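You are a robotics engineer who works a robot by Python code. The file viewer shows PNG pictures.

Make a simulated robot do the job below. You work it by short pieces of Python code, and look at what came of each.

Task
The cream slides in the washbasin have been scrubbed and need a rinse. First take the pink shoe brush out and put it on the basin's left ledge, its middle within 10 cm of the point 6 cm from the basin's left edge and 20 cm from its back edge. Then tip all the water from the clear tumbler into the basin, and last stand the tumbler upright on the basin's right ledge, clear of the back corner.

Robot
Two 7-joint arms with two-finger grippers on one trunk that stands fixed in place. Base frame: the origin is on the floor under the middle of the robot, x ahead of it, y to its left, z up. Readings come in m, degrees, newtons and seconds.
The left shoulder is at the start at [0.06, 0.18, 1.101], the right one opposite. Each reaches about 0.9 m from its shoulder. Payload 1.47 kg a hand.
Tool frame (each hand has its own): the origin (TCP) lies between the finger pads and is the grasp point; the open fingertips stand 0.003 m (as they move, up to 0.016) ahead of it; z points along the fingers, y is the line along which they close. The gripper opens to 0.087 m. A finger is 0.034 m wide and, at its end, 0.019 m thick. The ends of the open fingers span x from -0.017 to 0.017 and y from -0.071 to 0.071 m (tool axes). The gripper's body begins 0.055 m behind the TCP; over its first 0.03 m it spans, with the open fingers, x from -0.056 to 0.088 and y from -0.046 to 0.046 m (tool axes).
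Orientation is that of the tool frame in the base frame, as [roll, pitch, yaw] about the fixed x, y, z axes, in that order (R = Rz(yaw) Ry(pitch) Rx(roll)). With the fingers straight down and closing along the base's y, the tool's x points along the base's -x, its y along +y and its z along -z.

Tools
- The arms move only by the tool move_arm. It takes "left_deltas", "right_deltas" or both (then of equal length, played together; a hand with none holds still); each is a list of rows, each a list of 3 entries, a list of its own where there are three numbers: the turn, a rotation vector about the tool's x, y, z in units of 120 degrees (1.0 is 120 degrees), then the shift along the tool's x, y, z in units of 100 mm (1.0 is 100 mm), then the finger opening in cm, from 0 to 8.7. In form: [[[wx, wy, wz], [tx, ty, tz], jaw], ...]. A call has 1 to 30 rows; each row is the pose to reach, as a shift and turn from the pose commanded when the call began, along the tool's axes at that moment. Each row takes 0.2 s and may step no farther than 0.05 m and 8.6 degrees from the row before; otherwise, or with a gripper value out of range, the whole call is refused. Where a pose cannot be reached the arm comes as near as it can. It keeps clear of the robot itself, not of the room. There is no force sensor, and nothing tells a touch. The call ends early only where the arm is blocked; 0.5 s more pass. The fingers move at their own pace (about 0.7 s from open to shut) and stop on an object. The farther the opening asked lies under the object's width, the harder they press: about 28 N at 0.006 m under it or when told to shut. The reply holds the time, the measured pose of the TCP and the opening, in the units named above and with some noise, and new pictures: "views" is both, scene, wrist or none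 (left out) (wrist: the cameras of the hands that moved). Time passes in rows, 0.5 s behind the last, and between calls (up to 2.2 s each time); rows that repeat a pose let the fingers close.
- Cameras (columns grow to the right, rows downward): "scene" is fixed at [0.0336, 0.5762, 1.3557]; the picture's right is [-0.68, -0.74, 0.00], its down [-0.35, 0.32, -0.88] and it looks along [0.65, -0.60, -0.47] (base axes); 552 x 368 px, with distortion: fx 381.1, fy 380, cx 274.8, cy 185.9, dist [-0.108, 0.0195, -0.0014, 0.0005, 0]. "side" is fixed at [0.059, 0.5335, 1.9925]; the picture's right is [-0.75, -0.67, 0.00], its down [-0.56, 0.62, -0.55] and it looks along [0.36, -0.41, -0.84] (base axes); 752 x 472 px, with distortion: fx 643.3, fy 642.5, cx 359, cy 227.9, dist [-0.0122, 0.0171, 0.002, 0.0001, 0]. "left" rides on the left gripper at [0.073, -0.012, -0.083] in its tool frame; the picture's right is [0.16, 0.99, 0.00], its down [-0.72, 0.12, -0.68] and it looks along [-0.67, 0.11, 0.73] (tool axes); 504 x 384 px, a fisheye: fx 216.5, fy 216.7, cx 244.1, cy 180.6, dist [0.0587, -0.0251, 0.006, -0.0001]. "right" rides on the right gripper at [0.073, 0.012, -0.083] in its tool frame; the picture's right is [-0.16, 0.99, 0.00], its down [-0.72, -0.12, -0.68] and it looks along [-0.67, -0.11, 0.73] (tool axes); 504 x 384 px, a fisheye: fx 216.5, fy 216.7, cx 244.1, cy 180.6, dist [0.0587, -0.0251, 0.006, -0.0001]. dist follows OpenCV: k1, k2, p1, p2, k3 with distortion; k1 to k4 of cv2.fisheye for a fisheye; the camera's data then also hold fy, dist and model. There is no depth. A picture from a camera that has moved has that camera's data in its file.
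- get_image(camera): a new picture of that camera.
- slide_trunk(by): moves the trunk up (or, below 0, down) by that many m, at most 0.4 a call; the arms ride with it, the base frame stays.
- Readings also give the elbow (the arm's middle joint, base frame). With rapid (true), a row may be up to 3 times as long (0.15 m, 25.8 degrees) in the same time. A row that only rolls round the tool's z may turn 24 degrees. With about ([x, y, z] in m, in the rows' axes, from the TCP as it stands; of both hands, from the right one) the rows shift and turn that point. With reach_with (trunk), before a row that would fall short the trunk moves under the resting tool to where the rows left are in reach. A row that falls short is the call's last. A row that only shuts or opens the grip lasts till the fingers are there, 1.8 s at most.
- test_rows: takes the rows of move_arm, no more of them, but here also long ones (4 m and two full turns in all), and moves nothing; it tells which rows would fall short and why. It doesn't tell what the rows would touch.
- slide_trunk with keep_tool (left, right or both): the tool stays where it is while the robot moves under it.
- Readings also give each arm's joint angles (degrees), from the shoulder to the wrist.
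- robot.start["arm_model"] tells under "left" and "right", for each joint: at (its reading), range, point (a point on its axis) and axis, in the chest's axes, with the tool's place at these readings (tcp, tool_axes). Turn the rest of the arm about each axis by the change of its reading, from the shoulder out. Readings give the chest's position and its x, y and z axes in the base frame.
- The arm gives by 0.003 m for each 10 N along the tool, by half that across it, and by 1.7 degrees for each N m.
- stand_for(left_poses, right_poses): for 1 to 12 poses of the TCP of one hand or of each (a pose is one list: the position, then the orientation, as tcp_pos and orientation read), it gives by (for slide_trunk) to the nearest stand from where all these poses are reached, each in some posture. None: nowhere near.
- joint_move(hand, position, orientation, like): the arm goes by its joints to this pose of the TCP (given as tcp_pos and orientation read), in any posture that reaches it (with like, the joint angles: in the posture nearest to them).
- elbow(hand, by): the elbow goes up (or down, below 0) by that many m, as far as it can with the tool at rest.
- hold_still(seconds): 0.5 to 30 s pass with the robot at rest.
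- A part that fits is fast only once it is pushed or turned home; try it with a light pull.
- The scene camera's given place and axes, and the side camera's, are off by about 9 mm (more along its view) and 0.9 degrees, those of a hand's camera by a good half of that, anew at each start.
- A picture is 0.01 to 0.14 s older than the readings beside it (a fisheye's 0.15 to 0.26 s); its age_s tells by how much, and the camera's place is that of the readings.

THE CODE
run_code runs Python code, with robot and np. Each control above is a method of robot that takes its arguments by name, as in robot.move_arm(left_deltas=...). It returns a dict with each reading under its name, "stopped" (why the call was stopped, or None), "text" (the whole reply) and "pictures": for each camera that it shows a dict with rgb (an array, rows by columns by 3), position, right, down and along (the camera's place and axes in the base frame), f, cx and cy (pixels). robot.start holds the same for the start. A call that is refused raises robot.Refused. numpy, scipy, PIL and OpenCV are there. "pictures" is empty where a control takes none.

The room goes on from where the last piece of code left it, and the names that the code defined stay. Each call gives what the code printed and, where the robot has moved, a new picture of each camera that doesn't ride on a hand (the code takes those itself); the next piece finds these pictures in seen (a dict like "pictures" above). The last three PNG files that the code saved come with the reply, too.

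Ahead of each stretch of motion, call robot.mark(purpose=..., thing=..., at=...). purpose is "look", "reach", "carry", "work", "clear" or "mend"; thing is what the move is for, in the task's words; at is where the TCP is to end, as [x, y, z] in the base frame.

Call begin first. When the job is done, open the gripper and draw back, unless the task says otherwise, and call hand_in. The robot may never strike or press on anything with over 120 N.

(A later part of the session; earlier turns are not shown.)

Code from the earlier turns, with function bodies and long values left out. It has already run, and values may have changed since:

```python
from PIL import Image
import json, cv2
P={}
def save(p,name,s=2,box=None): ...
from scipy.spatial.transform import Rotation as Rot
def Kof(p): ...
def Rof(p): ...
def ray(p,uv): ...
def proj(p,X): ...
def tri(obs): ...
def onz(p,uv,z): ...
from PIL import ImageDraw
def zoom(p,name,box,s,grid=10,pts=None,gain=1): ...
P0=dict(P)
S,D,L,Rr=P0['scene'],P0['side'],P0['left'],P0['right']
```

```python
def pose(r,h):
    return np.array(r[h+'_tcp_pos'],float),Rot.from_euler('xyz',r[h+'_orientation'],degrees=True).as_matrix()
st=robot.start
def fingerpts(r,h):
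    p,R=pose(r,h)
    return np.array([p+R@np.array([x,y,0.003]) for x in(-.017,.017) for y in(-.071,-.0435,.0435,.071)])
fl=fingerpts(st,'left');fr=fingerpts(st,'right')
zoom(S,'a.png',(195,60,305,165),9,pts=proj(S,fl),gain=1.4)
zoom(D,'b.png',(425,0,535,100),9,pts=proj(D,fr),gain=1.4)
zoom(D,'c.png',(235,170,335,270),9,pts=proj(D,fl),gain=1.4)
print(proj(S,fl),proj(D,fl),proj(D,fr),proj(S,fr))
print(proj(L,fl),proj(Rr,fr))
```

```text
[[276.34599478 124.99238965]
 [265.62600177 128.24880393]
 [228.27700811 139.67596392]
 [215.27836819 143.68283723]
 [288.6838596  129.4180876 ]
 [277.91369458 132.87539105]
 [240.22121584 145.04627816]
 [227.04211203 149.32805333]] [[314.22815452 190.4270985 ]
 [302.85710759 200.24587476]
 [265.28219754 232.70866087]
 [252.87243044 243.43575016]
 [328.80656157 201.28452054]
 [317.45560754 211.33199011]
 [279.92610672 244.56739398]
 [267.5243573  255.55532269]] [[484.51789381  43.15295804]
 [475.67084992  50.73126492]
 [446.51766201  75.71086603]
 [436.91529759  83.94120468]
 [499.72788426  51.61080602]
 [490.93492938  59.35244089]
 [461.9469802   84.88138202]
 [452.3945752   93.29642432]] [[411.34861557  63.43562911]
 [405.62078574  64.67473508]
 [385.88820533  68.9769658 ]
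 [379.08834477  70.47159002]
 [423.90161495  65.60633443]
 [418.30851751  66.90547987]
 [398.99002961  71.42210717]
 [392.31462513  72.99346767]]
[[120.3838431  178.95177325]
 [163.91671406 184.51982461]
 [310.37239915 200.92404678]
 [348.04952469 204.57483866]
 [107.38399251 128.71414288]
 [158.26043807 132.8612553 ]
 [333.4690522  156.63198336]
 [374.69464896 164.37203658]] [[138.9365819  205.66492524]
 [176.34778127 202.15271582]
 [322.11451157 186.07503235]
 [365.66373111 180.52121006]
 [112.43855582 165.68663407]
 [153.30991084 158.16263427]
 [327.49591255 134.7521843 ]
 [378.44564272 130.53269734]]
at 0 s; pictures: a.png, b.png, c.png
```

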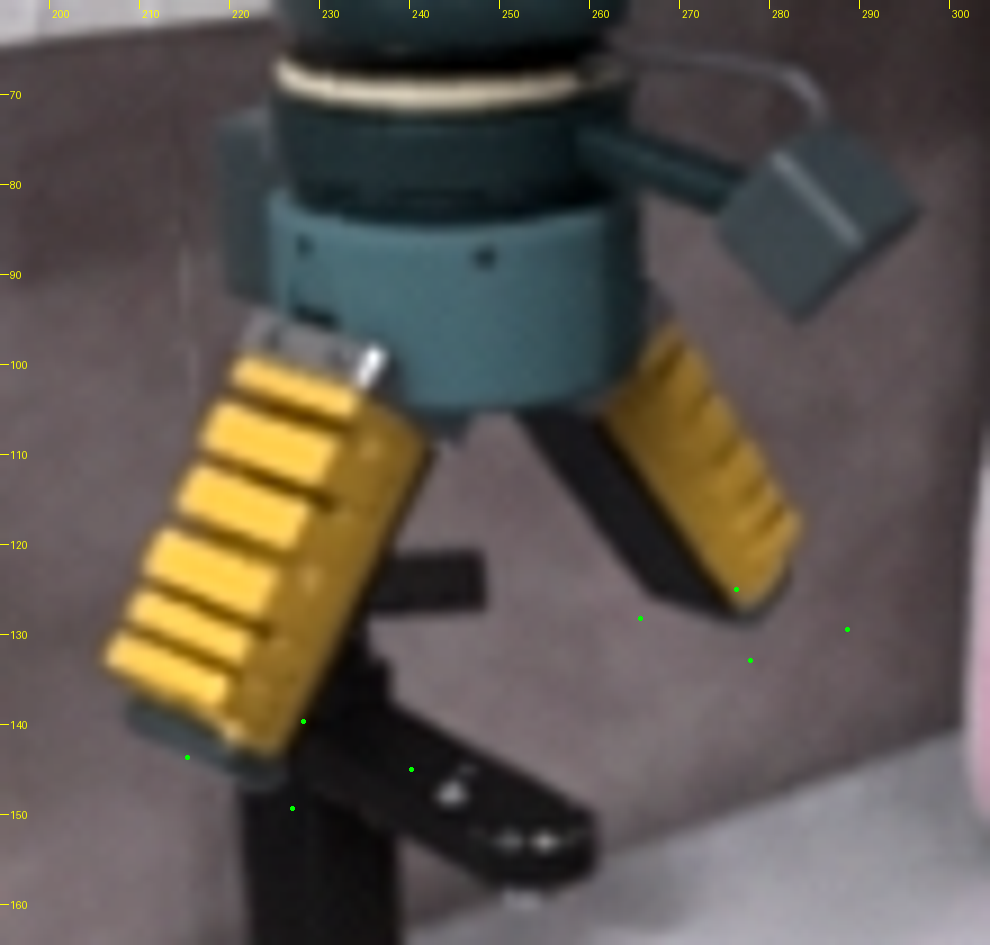

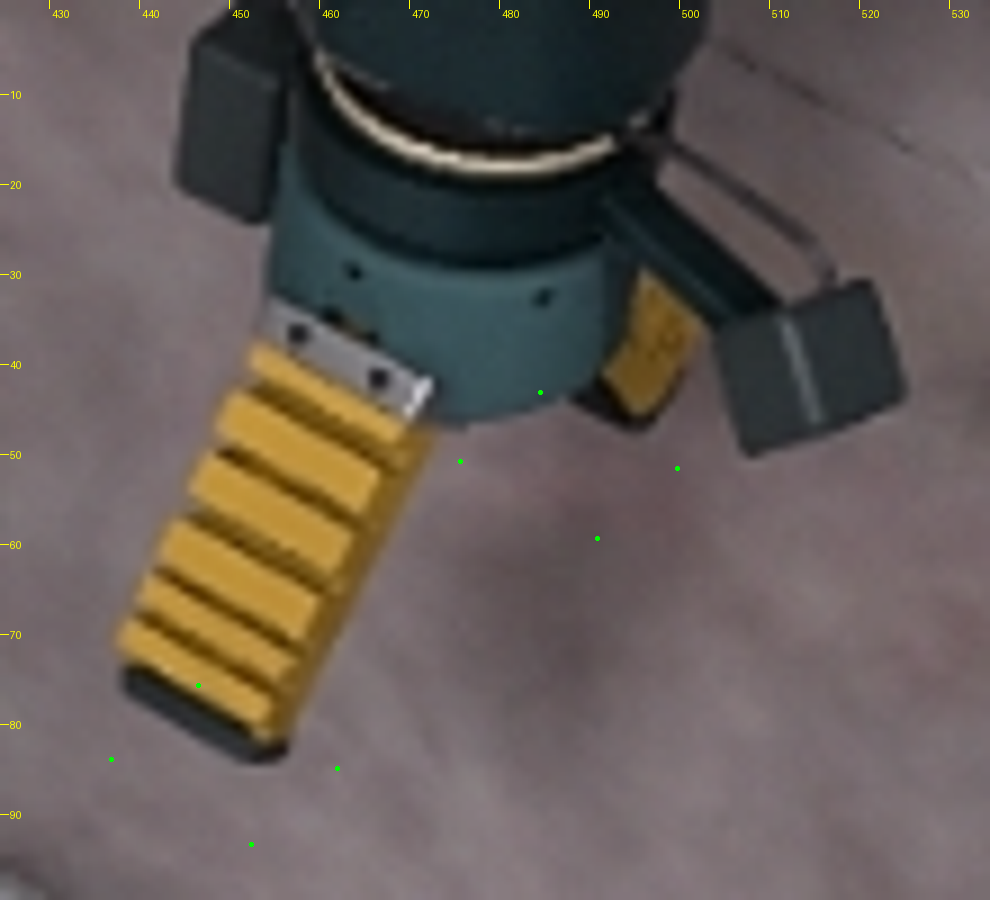

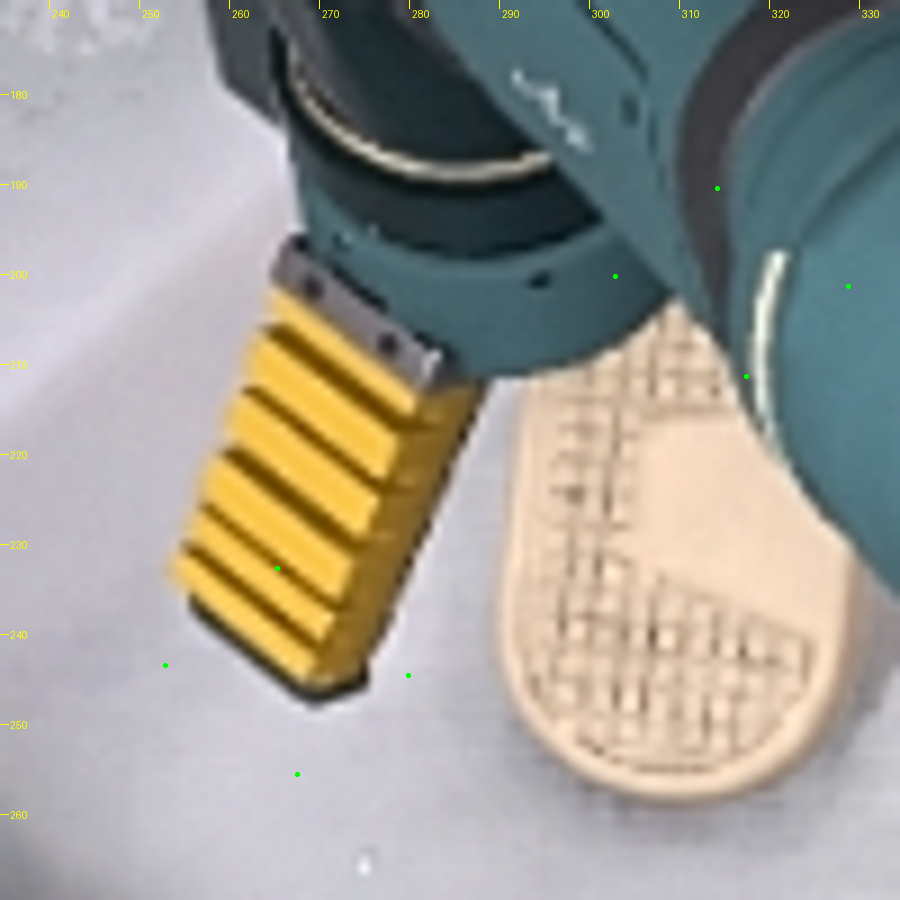

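```python
zoom(Rr,'a.png',(140,0,460,220),4,grid=20,gain=1.2)
zoom(L,'b.png',(0,110,190,260),6,gain=1.2)
zoom(D,'c.png',(230,0,420,150),6,gain=1.5)
```

```text
at 0 s; pictures: a.png, b.png, c.png
```

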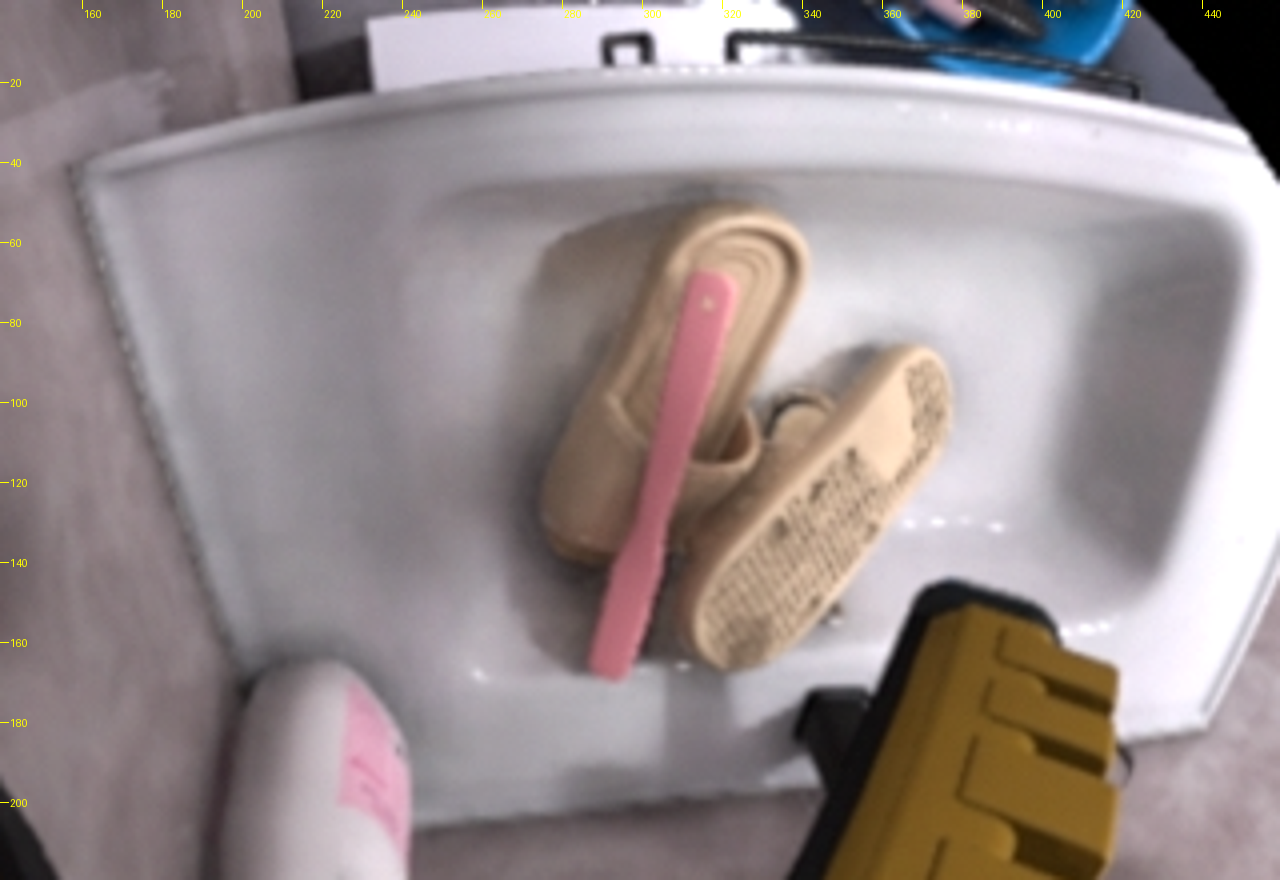

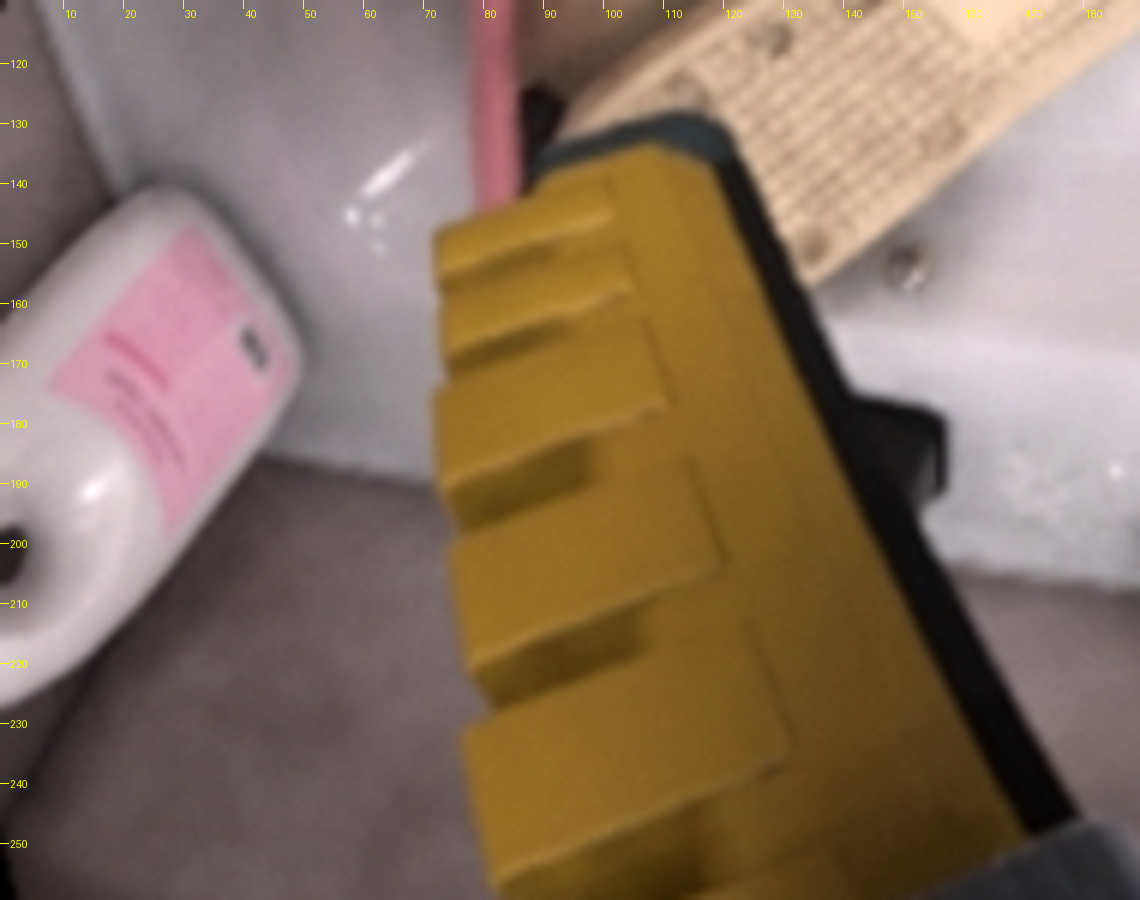

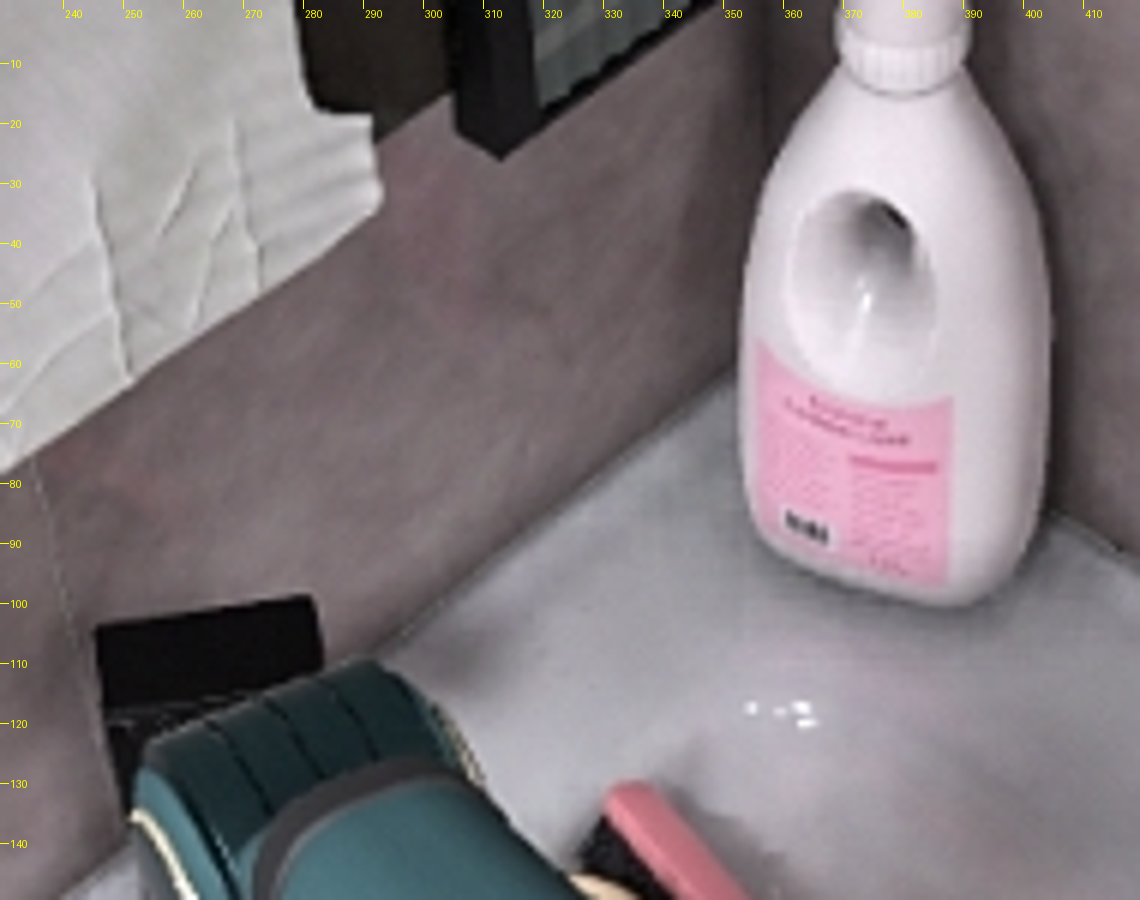

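```python
zoom(L,'a.png',(60,110,420,340),3.5,grid=20,gain=1.5,pts=proj(L,fl))
zoom(Rr,'b.png',(70,120,440,360),3.5,grid=20,gain=1.5,pts=proj(Rr,fr))
zoom(S,'c.png',(180,0,360,200),5,gain=1.8)
```

```text
at 0 s; pictures: a.png, b.png, c.png
```

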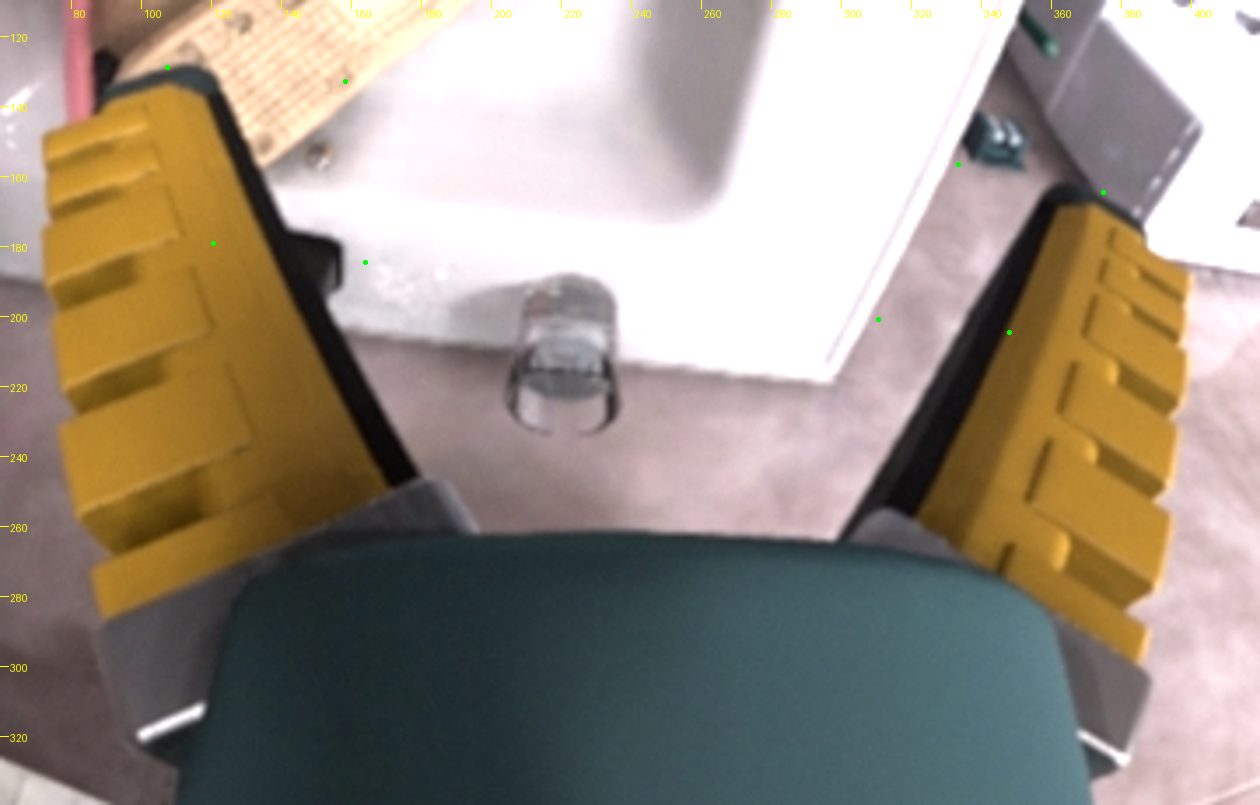

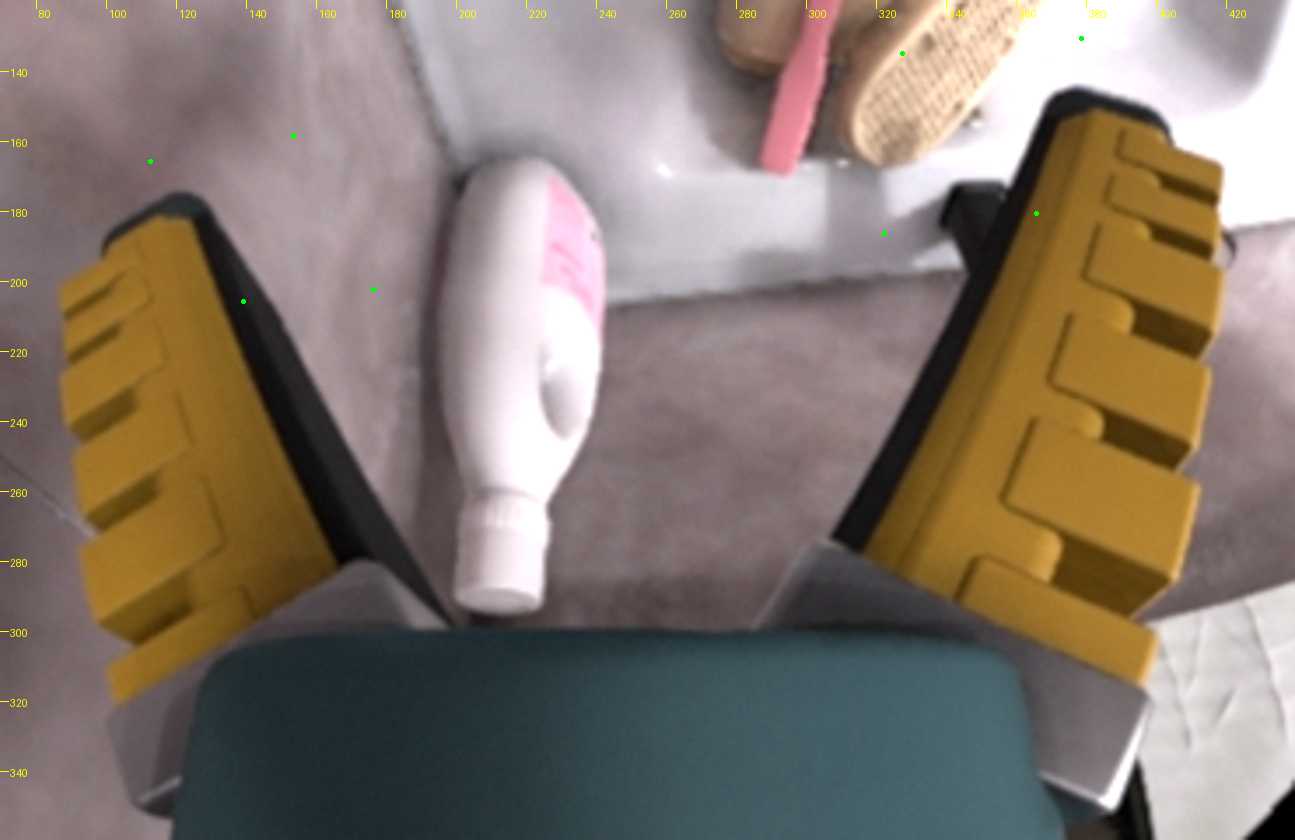

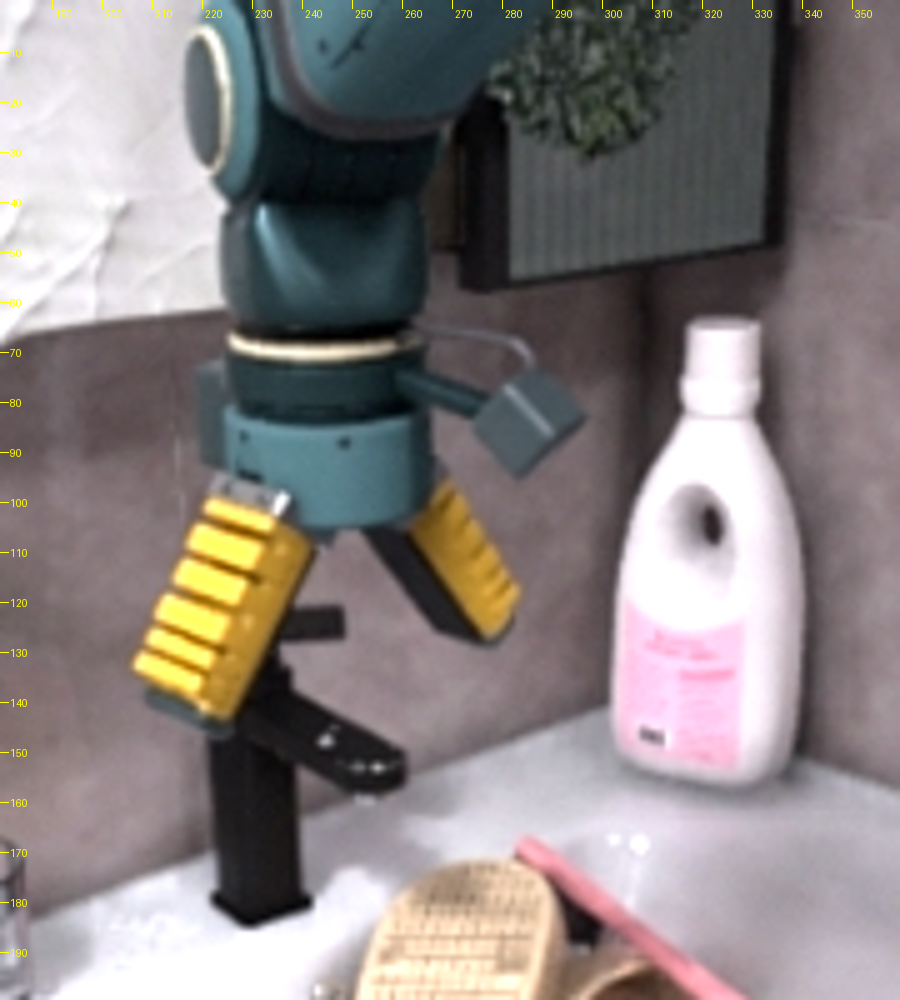

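```python
from scipy.optimize import least_squares
# pictures registry: name -> (pic, camname, reading)
PIC={'S':(S,'scene'),'D':(D,'side'),'L':(L,'left'),'R':(Rr,'right')}
CAMS=['scene','side','left','right']
def corr(p,c):
    q=dict(p); R=Rof(p); R2=R@Rot.from_rotvec(c[3:6]).as_matrix()
    q['position']=np.array(p['position'])+R@c[:3]; q['right'],q['down'],q['along']=R2.T; return q
W={ # world points
'BL':[('S',(92.5,219)),('D',(112,252)),('L',(297.5,218.5)),('R',(441,181.5))],
'FL':[('S',(199,331.5)),('D',(268.5,394.5)),('L',(378,33))],
'FR':[('S',(424.5,182)),('D',(509,150)),('R',(157,41))],
'hole':[('D',(392,198.3)),('L',(81,59.3)),('R',(316.4,75.3))],
'head':[('S',(284.5,167.3)),('D',(333.5,130.5)),('R',(291.5,168.5))],
'rim':[('S',(170.3,172)),('D',(194,183.3)),('L',(220.4,223))],
'ovf':[('S',(245,199)),('L',(150.5,153.5)),('R',(347.5,153))],
'bar':[('S',(309.8,146.5)),('D',(364,87.3)),('L',(41.7,167.7)),('R',(239,187))],
'labTR':[('S',(328.3,123.7)),('D',(388.3,65.7)),('L',(7.5,174)),('R',(224.5,200))],
'labBR':[('S',(327,153)),('D',(387,96.7)),('L',(32,147)),('R',(226.5,170.5))],
'cap':[('S',(324,64)),('R',(212,291))],
'hL':[('S',(259,354)),('D',(322.3,382.3)),('R',(423.5,19.5))],
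'hR':[('S',(353,281.5)),('R',(322,8.5))],
'dot1':[('S',(273.8,212.5)),('L',(143,108)),('R',(352.5,113))],
'dot2':[('S',(278,203)),('L',(128,116)),('R',(344,122.5))],
'dot3':[('S',(252.3,209.5)),('L',(156.5,132)),('R',(357.5,132))],
'cab':[('S',(281,57.5)),('D',(313,26))],
'paper':[('S',(77,94.5)),('D',(91,188)),('L',(38,325))],
}
rd={'l0':pose(st,'left'),'r0':pose(st,'right')}
T={ # tool features: (pic, toolpose, sign y, uv)
'T':[('L','l0',-1,(108.5,133.5)),('L','l0',1,(370,168)),('R','r0',-1,(118.5,181.5)),('R','r0',1,(383.5,150.5)),('S','l0',-1,(277.8,126.5)),('D','r0',-1,(495.7,45.5))],
'G':[('L','l0',-1,(184,246)),('L','l0',1,(313,255)),('R','r0',-1,(173.5,280)),('R','r0',1,(305.5,274))],
'K':[('L','l0',-1,(131,236.5)),('L','l0',1,(353.5,253)),('R','r0',-1,(133,273)),('R','r0',1,(357,262))],
'W':[('L','l0',-1,(71.7,148)),('L','l0',1,(400,187)),('R','r0',-1,(86.5,203)),('R','r0',1,(419,166.5)),('S','l0',-1,(283.7,117.5)),('D','r0',-1,(502.5,36))],
'B':[('L','l0',-1,(99.5,320)),('L','l0',1,(381,328)),('R','r0',-1,(109,349)),('R','r0',1,(387,350)),('S','l0',1,(236.3,98.7)),('D','l0',1,(282.8,209)),('D','r0',1,(472,41.7))],
'scr':[('S','l0',1,(248.3,88.2)),('D','l0',1,(294.7,200.7)),('D','r0',1,(484.8,32.6))],
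}
T0={'T':[.017,.058,0],'G':[.017,.02,-.05],'K':[.017,.04,-.045],'W':[.017,.071,-.01],'B':[.017,.044,-.065],'scr':[.03,.02,-.075]}
def BA(verbose=True):
    global CC,WP,TP
    wk=list(W);tk=list(T)
    x0=np.r_[np.zeros(24),np.concatenate([tri([(PIC[n][0],uv) for n,uv in W[k]])[0] for k in wk]),np.concatenate([T0[k] for k in tk])]
    def res(x,detail=False):
        cc={c:x[6*i:6*i+6] for i,c in enumerate(CAMS)}
        q={n:corr(p,cc[c]) for n,(p,c) in PIC.items()}
        r=[];det=[]
        for i,k in enumerate(wk):
            X=x[24+3*i:27+3*i]
            for n,uv in W[k]:
                e=proj(q[n],X)[0]-uv; r+=list(e/0.8); det.append((k,n,e.round(1)))
        o=24+3*len(wk)
        for i,k in enumerate(tk):
            X=x[o+3*i:o+3*i+3]
            for n,tp,s,uv in T[k]:
                p,R=rd[tp]; e=proj(q[n],p+R@(X*[1,s,1]))[0]-uv; r+=list(e/(1.0 if PIC[n][1] in('scene','side') else 1.5)); det.append((k,n,e.round(1)))
        # finger geometry priors
        Wp=x[o+3*tk.index('W'):][:3]; r+=[(Wp[0]-.017)/.0015,(Wp[1]-.071)/.0015]
        Tp=x[o+3*tk.index('T'):][:3]; r+=[(Tp[0]-.016)/.0015,(Tp[2]-0.0)/.002]
        for c in CAMS:
            f=1 if c in('scene','side') else .6
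            r+=list(cc[c][:3]/(np.array([.006,.006,.009])*f))+list(cc[c][3:]/np.radians(.6*f))
        return det if detail else np.array(r)
    s=least_squares(res,x0,loss='soft_l1',f_scale=1.5,x_scale=.01)
    x=s.x;CC={c:x[6*i:6*i+6] for i,c in enumerate(CAMS)}
    WP={k:x[24+3*i:27+3*i] for i,k in enumerate(wk)};o=24+3*len(wk);TP={k:x[o+3*i:o+3*i+3] for i,k in enumerate(tk)}
    if verbose:
        for c in CAMS: print(c,(CC[c][:3]*1000).round(1),np.degrees(CC[c][3:]).round(2))
        for k in wk: print(k,WP[k].round(4))
        for k in tk: print(k,TP[k].round(4))
        print([d for d in res(x,True) if np.abs(d[2]).max()>1.3], s.cost)
BA()
def C(n): return corr(PIC[n][0],CC[PIC[n][1]])
```

```text
scene [-0.8 -1.8  7.2] [-0.17  1.03  0.5 ]
side [-0.8  0.  -7. ] [-0.46 -0.09  0.6 ]
left [1.1 0.8 4.5] [-0.25 -0.04 -0.04]
right [-2.  -4.9  6.7] [ 0.1  -0.11 -0.38]
BL [0.8946 0.3724 0.8524]
FL [0.4341 0.369  0.8501]
FR [ 0.4297 -0.3975  0.8502]
hole [ 0.5442 -0.1141  0.8495]
head [ 0.7715 -0.1713  0.8531]
rim [0.8456 0.17   0.9264]
ovf [ 0.7708 -0.0083  0.8096]
bar [ 0.7941 -0.3071  0.8765]
labTR [ 0.7397 -0.3268  0.9648]
labBR [ 0.7414 -0.3295  0.8638]
cap [ 0.7899 -0.3501  1.1367]
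hL [0.4172 0.255  0.7041]
hR [ 0.4153 -0.0525  0.7049]
dot1 [ 0.6532 -0.0112  0.8145]
dot2 [ 0.6664 -0.0388  0.829 ]
dot3 [0.7108 0.0126 0.809 ]
cab [ 0.7709 -0.1371  1.182 ]
paper [0.8661 0.328  1.1293]
T [ 0.0147  0.0644 -0.0013]
G [ 0.0187  0.0174 -0.0529]
K [ 0.0175  0.0322 -0.0514]
W [ 0.0187  0.0723 -0.0189]
B [ 0.0191  0.0331 -0.0752]
scr [ 0.0295  0.016  -0.0898]
[('cab', 'S', array([-3.1, -0. ])), ('paper', 'S', array([11.3, 12. ])), ('paper', 'D', array([ -0.6, -24.8])), ('paper', 'L', array([2.612e+02, 1.000e-01])), ('T', 'R', array([-1.4, -0.5])), ('K', 'R', array([0.7, 1.5])), ('W', 'L', array([0. , 1.4]))] 600.1996976302122
at 0 s; pictures: none, as the robot has not moved
```

```python
W.pop('paper');W.pop('cab');BA()
Sc,Dc,Lc,Rc=C('S'),C('D'),C('L'),C('R')
print('paper',tri([(Sc,(77,94.5)),(Dc,(91,188))]))
print('cab',tri([(Sc,(281,57.5)),(Dc,(313,26))]), tri([(Sc,(272,57)),(Dc,(305.5,21))]))
print('lever',tri([(Sc,(248,121)),(Dc,(281.5,98.5))]))
print('spout',onz(Sc,(252,159),.95))
for z in (.845,.85):
  print('tapbase',onz(Sc,(229.5,185),z),onz(Sc,(242,181),z),onz(Sc,(222,180),z),onz(Lc,(157,178.5),z),onz(Rc,(341.5,172),z))
def circ(c,r,n=36): 
    a=np.linspace(0,2*np.pi,n,endpoint=False); return np.c_[c[0]+r*np.cos(a),c[1]+r*np.sin(a),np.full(n,c[2])]
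g=WP['rim']
G=np.r_[circ(g,.033),circ([g[0],g[1],.846],.029)]
zoom(S,'a.png',(145,155,205,215),14,pts=proj(Sc,G))
zoom(D,'b.png',(165,160,230,225),14,pts=proj(Dc,G))
zoom(L,'c.png',(190,180,255,245),14,pts=proj(Lc,G))
```

```text
scene [-0.1 -0.6  1.8] [-0.13  0.96  0.66]
side [-1.8  1.  -9.1] [-0.46 -0.06  0.52]
left [1.  0.9 4.7] [-0.25 -0.02  0.03]
right [-2.  -4.9  6.9] [ 0.12 -0.1  -0.41]
BL [0.8953 0.374  0.8519]
FL [0.4341 0.3707 0.848 ]
FR [ 0.4296 -0.3986  0.8483]
hole [ 0.5442 -0.1139  0.8487]
head [ 0.7718 -0.171   0.8525]
rim [0.8461 0.1709 0.926 ]
ovf [ 0.7712 -0.008   0.809 ]
bar [ 0.7941 -0.3069  0.8761]
labTR [ 0.7396 -0.3267  0.9645]
labBR [ 0.7415 -0.3294  0.8633]
cap [ 0.7874 -0.349   1.1376]
hL [0.4169 0.2564 0.7018]
hR [ 0.4149 -0.0519  0.7025]
dot1 [ 0.6535 -0.011   0.8137]
dot2 [ 0.6667 -0.0386  0.8283]
dot3 [0.7111 0.0129 0.8082]
T [ 0.0146  0.0643 -0.0014]
G [ 0.0184  0.0174 -0.0528]
K [ 0.0171  0.0323 -0.0512]
W [ 0.0186  0.0722 -0.0189]
B [ 0.0187  0.0333 -0.075 ]
scr [ 0.0304  0.0175 -0.0909]
[('T', 'R', array([-1.5, -0.5])), ('K', 'R', array([0.7, 1.5]))] 20.743040709541148
paper (array([0.7738, 0.3724, 1.1828]), [0.0004, 0.0004])
cab (array([ 0.7664, -0.1368,  1.1841]), [0.0059, 0.0059]) (array([ 0.7925, -0.1359,  1.1822]), [0.001, 0.001])
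lever (array([ 0.811 , -0.0633,  1.0168]), [0.0002, 0.0002])
spout [ 7.244e-01 -7.000e-04  9.500e-01]
tapbase [0.8115 0.0128 0.845 ] [ 0.8059 -0.0284  0.845 ] [0.8512 0.0096 0.845 ] [0.8128 0.0143 0.845 ] [ 0.8079 -0.0323  0.845 ]
tapbase [0.8039 0.0183 0.85  ] [ 0.7983 -0.0225  0.85  ] [0.8432 0.0152 0.85  ] [0.8078 0.0164 0.85  ] [ 0.8033 -0.0347  0.85  ]
at 0 s; pictures: a.png, b.png, c.png
```

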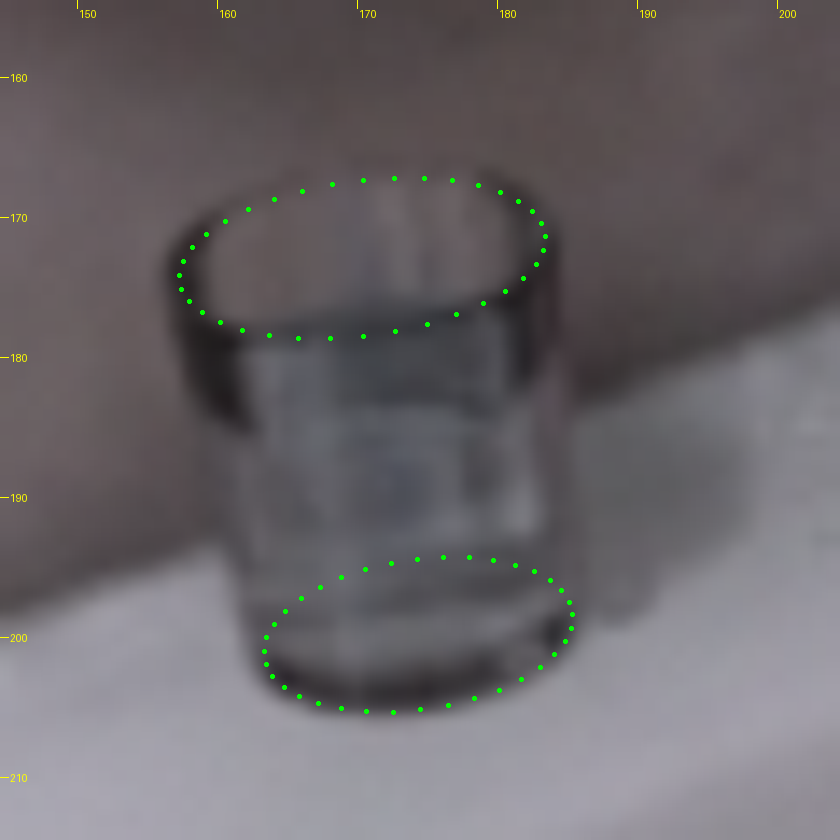

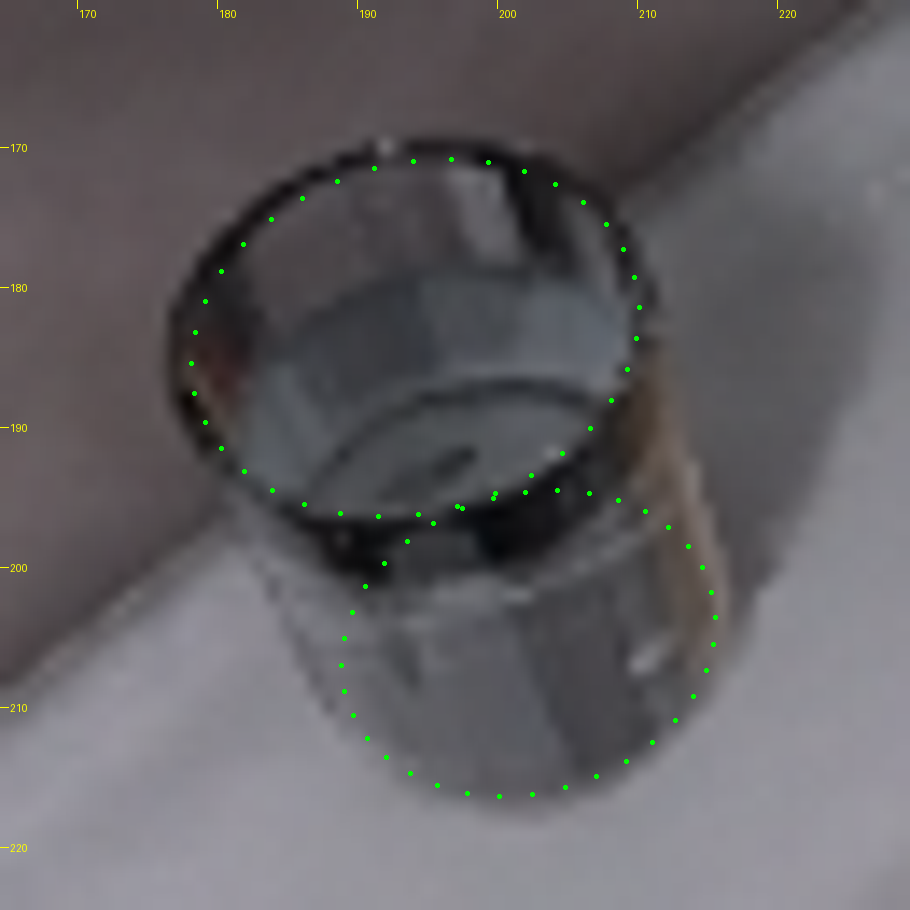

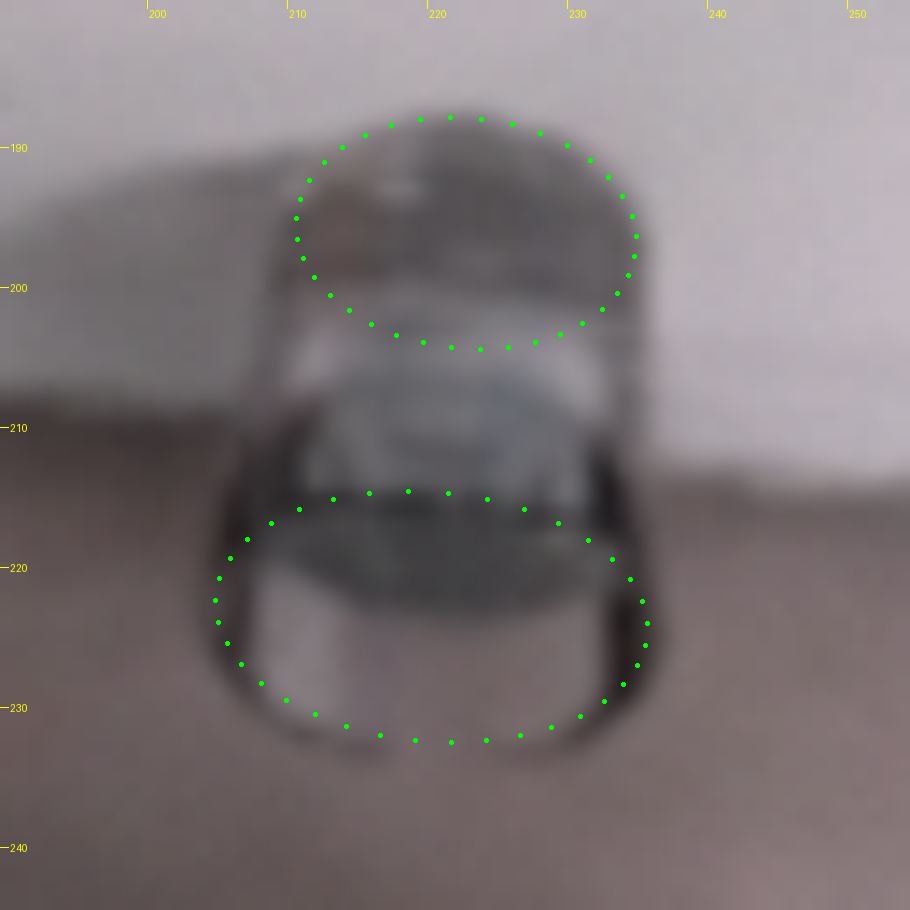

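```python
# pad geometry
for n,tp,uvs in [('L','l0',[(122,134),(150,190),(179,246),(357,167),(313,254)]),('R','r0',[(128,177),(165,281),(369,149),(307,273)])]:
    p,R=rd[tp]
    for uv in uvs:
        o,d=ray(C(n),uv);o=R.T@(o-p);d=R.T@d; print(n,uv,(o+d*(0.016-o[0])/d[0]).round(4))
# bowl edges
for uv in [(294,55),(280,110),(266,165),(200,174),(240,19)]: print('L',uv,onz(Lc,uv,.845))
for uv in [(240,60),(238,100),(240,140),(260,168),(300,43),(451,65),(440,120)]: print('R',uv,onz(Rc,uv,.845))
for uv in [(168,226),(200,257),(238,281)]: print('S',uv,onz(Sc,uv,.845))
# slide rim via epipolar
def epi(pa,uv,pb,zs): 
    X=np.array([onz(pa,uv,z) for z in zs]); return X,proj(pb,X)
zs=np.arange(.76,.86,.01)
pts=[]
for uv in [(326,54),(340,66),(306,68),(292,99),(301,110),(320,116),(328,108)]:
    X,u=epi(Rc,uv,Lc,zs); pts+=list(u); print(uv,X[0],X[-1],u[0].round(0),u[-1].round(0))
zoom(L,'a.png',(60,20,160,140),8,pts=pts)
def flat(p,z,name,xr=(.40,.92),yr=(-.43,.40),s=1500,gain=1,lo=0):
    ys=np.arange(yr[1],yr[0],-1/s);xs=np.arange(xr[1],xr[0],-1/s)
    Y,X=np.meshgrid(ys,xs);uv=proj(p,np.c_[X.ravel(),Y.ravel(),np.full(X.size,z)]).astype(np.float32)
    im=cv2.remap(np.asarray(p['rgb']).astype(np.uint8),uv[:,0].reshape(X.shape),uv[:,1].reshape(X.shape),cv2.INTER_CUBIC)
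    im=Image.fromarray(np.clip((im.astype(float)-lo)*gain,0,255).astype(np.uint8));d=ImageDraw.Draw(im)
    for y in np.arange(np.ceil(yr[0]*20)/20,yr[1],.05): d.line([(yr[1]-y)*s,0,(yr[1]-y)*s,10],fill=(255,255,0));d.text(((yr[1]-y)*s+2,10),'%.2f'%y,fill=(255,255,0))
    for x in np.arange(np.ceil(xr[0]*20)/20,xr[1],.05): d.line([0,(xr[1]-x)*s,10,(xr[1]-x)*s],fill=(255,255,0));d.text((12,(xr[1]-x)*s-5),'%.2f'%x,fill=(255,255,0))
    im.save(name)
flat(Rc,.846,'b.png',gain=2,lo=60);flat(Dc,.846,'c.png',gain=2,lo=60)
```

```text
L (122, 134) [ 0.016  -0.0565 -0.0025]
L (150, 190) [ 0.016  -0.0324 -0.0331]
L (179, 246) [ 0.016  -0.019  -0.0516]
L (357, 167) [ 0.016   0.0537 -0.0045]
L (313, 254) [ 0.016   0.0186 -0.051 ]
R (128, 177) [ 0.016  -0.0563 -0.0012]
R (165, 281) [ 0.016  -0.0215 -0.0523]
R (369, 149) [ 0.016   0.0568 -0.0015]
R (307, 273) [ 0.016   0.0183 -0.0516]
L (294, 55) [0.5128 0.2471 0.845 ]
L (280, 110) [0.6111 0.2481 0.845 ]
L (266, 165) [0.7365 0.2509 0.845 ]
L (200, 174) [0.7835 0.115  0.845 ]
L (240, 19) [0.4737 0.1567 0.845 ]
R (240, 60) [ 0.4997 -0.2562  0.845 ]
R (238, 100) [ 0.5798 -0.2734  0.845 ]
R (240, 140) [ 0.6753 -0.2852  0.845 ]
R (260, 168) [ 0.7636 -0.2493  0.845 ]
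R (300, 43) [ 0.48   -0.1427  0.845 ]
R (451, 65) [0.5093 0.2402 0.845 ]
R (440, 120) [0.6618 0.2523 0.845 ]
S (168, 226) [0.7492 0.2461 0.845 ]
S (200, 257) [0.5993 0.2557 0.845 ]
S (238, 281) [0.487  0.2436 0.845 ]
(326, 54) [ 0.5206 -0.0646  0.76  ] [ 0.5025 -0.0948  0.85  ] [126.  36.] [87. 36.]
(340, 66) [ 0.5505 -0.0295  0.76  ] [ 0.5271 -0.0659  0.85  ] [142.  51.] [101.  49.]
(306, 68) [ 0.5517 -0.1132  0.76  ] [ 0.5281 -0.1347  0.85  ] [106.  52.] [71. 52.]
(292, 99) [ 0.6269 -0.1501  0.76  ] [ 0.5899 -0.1651  0.85  ] [97. 85.] [64. 84.]
(301, 110) [ 0.6592 -0.1282  0.76  ] [ 0.6164 -0.147   0.85  ] [106.  98.] [74. 97.]
(320, 116) [ 0.6811 -0.0773  0.76  ] [ 0.6344 -0.1052  0.85  ] [127. 107.] [ 92. 105.]
(328, 108) [ 0.6598 -0.0565  0.76  ] [ 0.6169 -0.0881  0.85  ] [134.  99.] [98. 97.]
at 0 s; pictures: a.png, b.png, c.png
```

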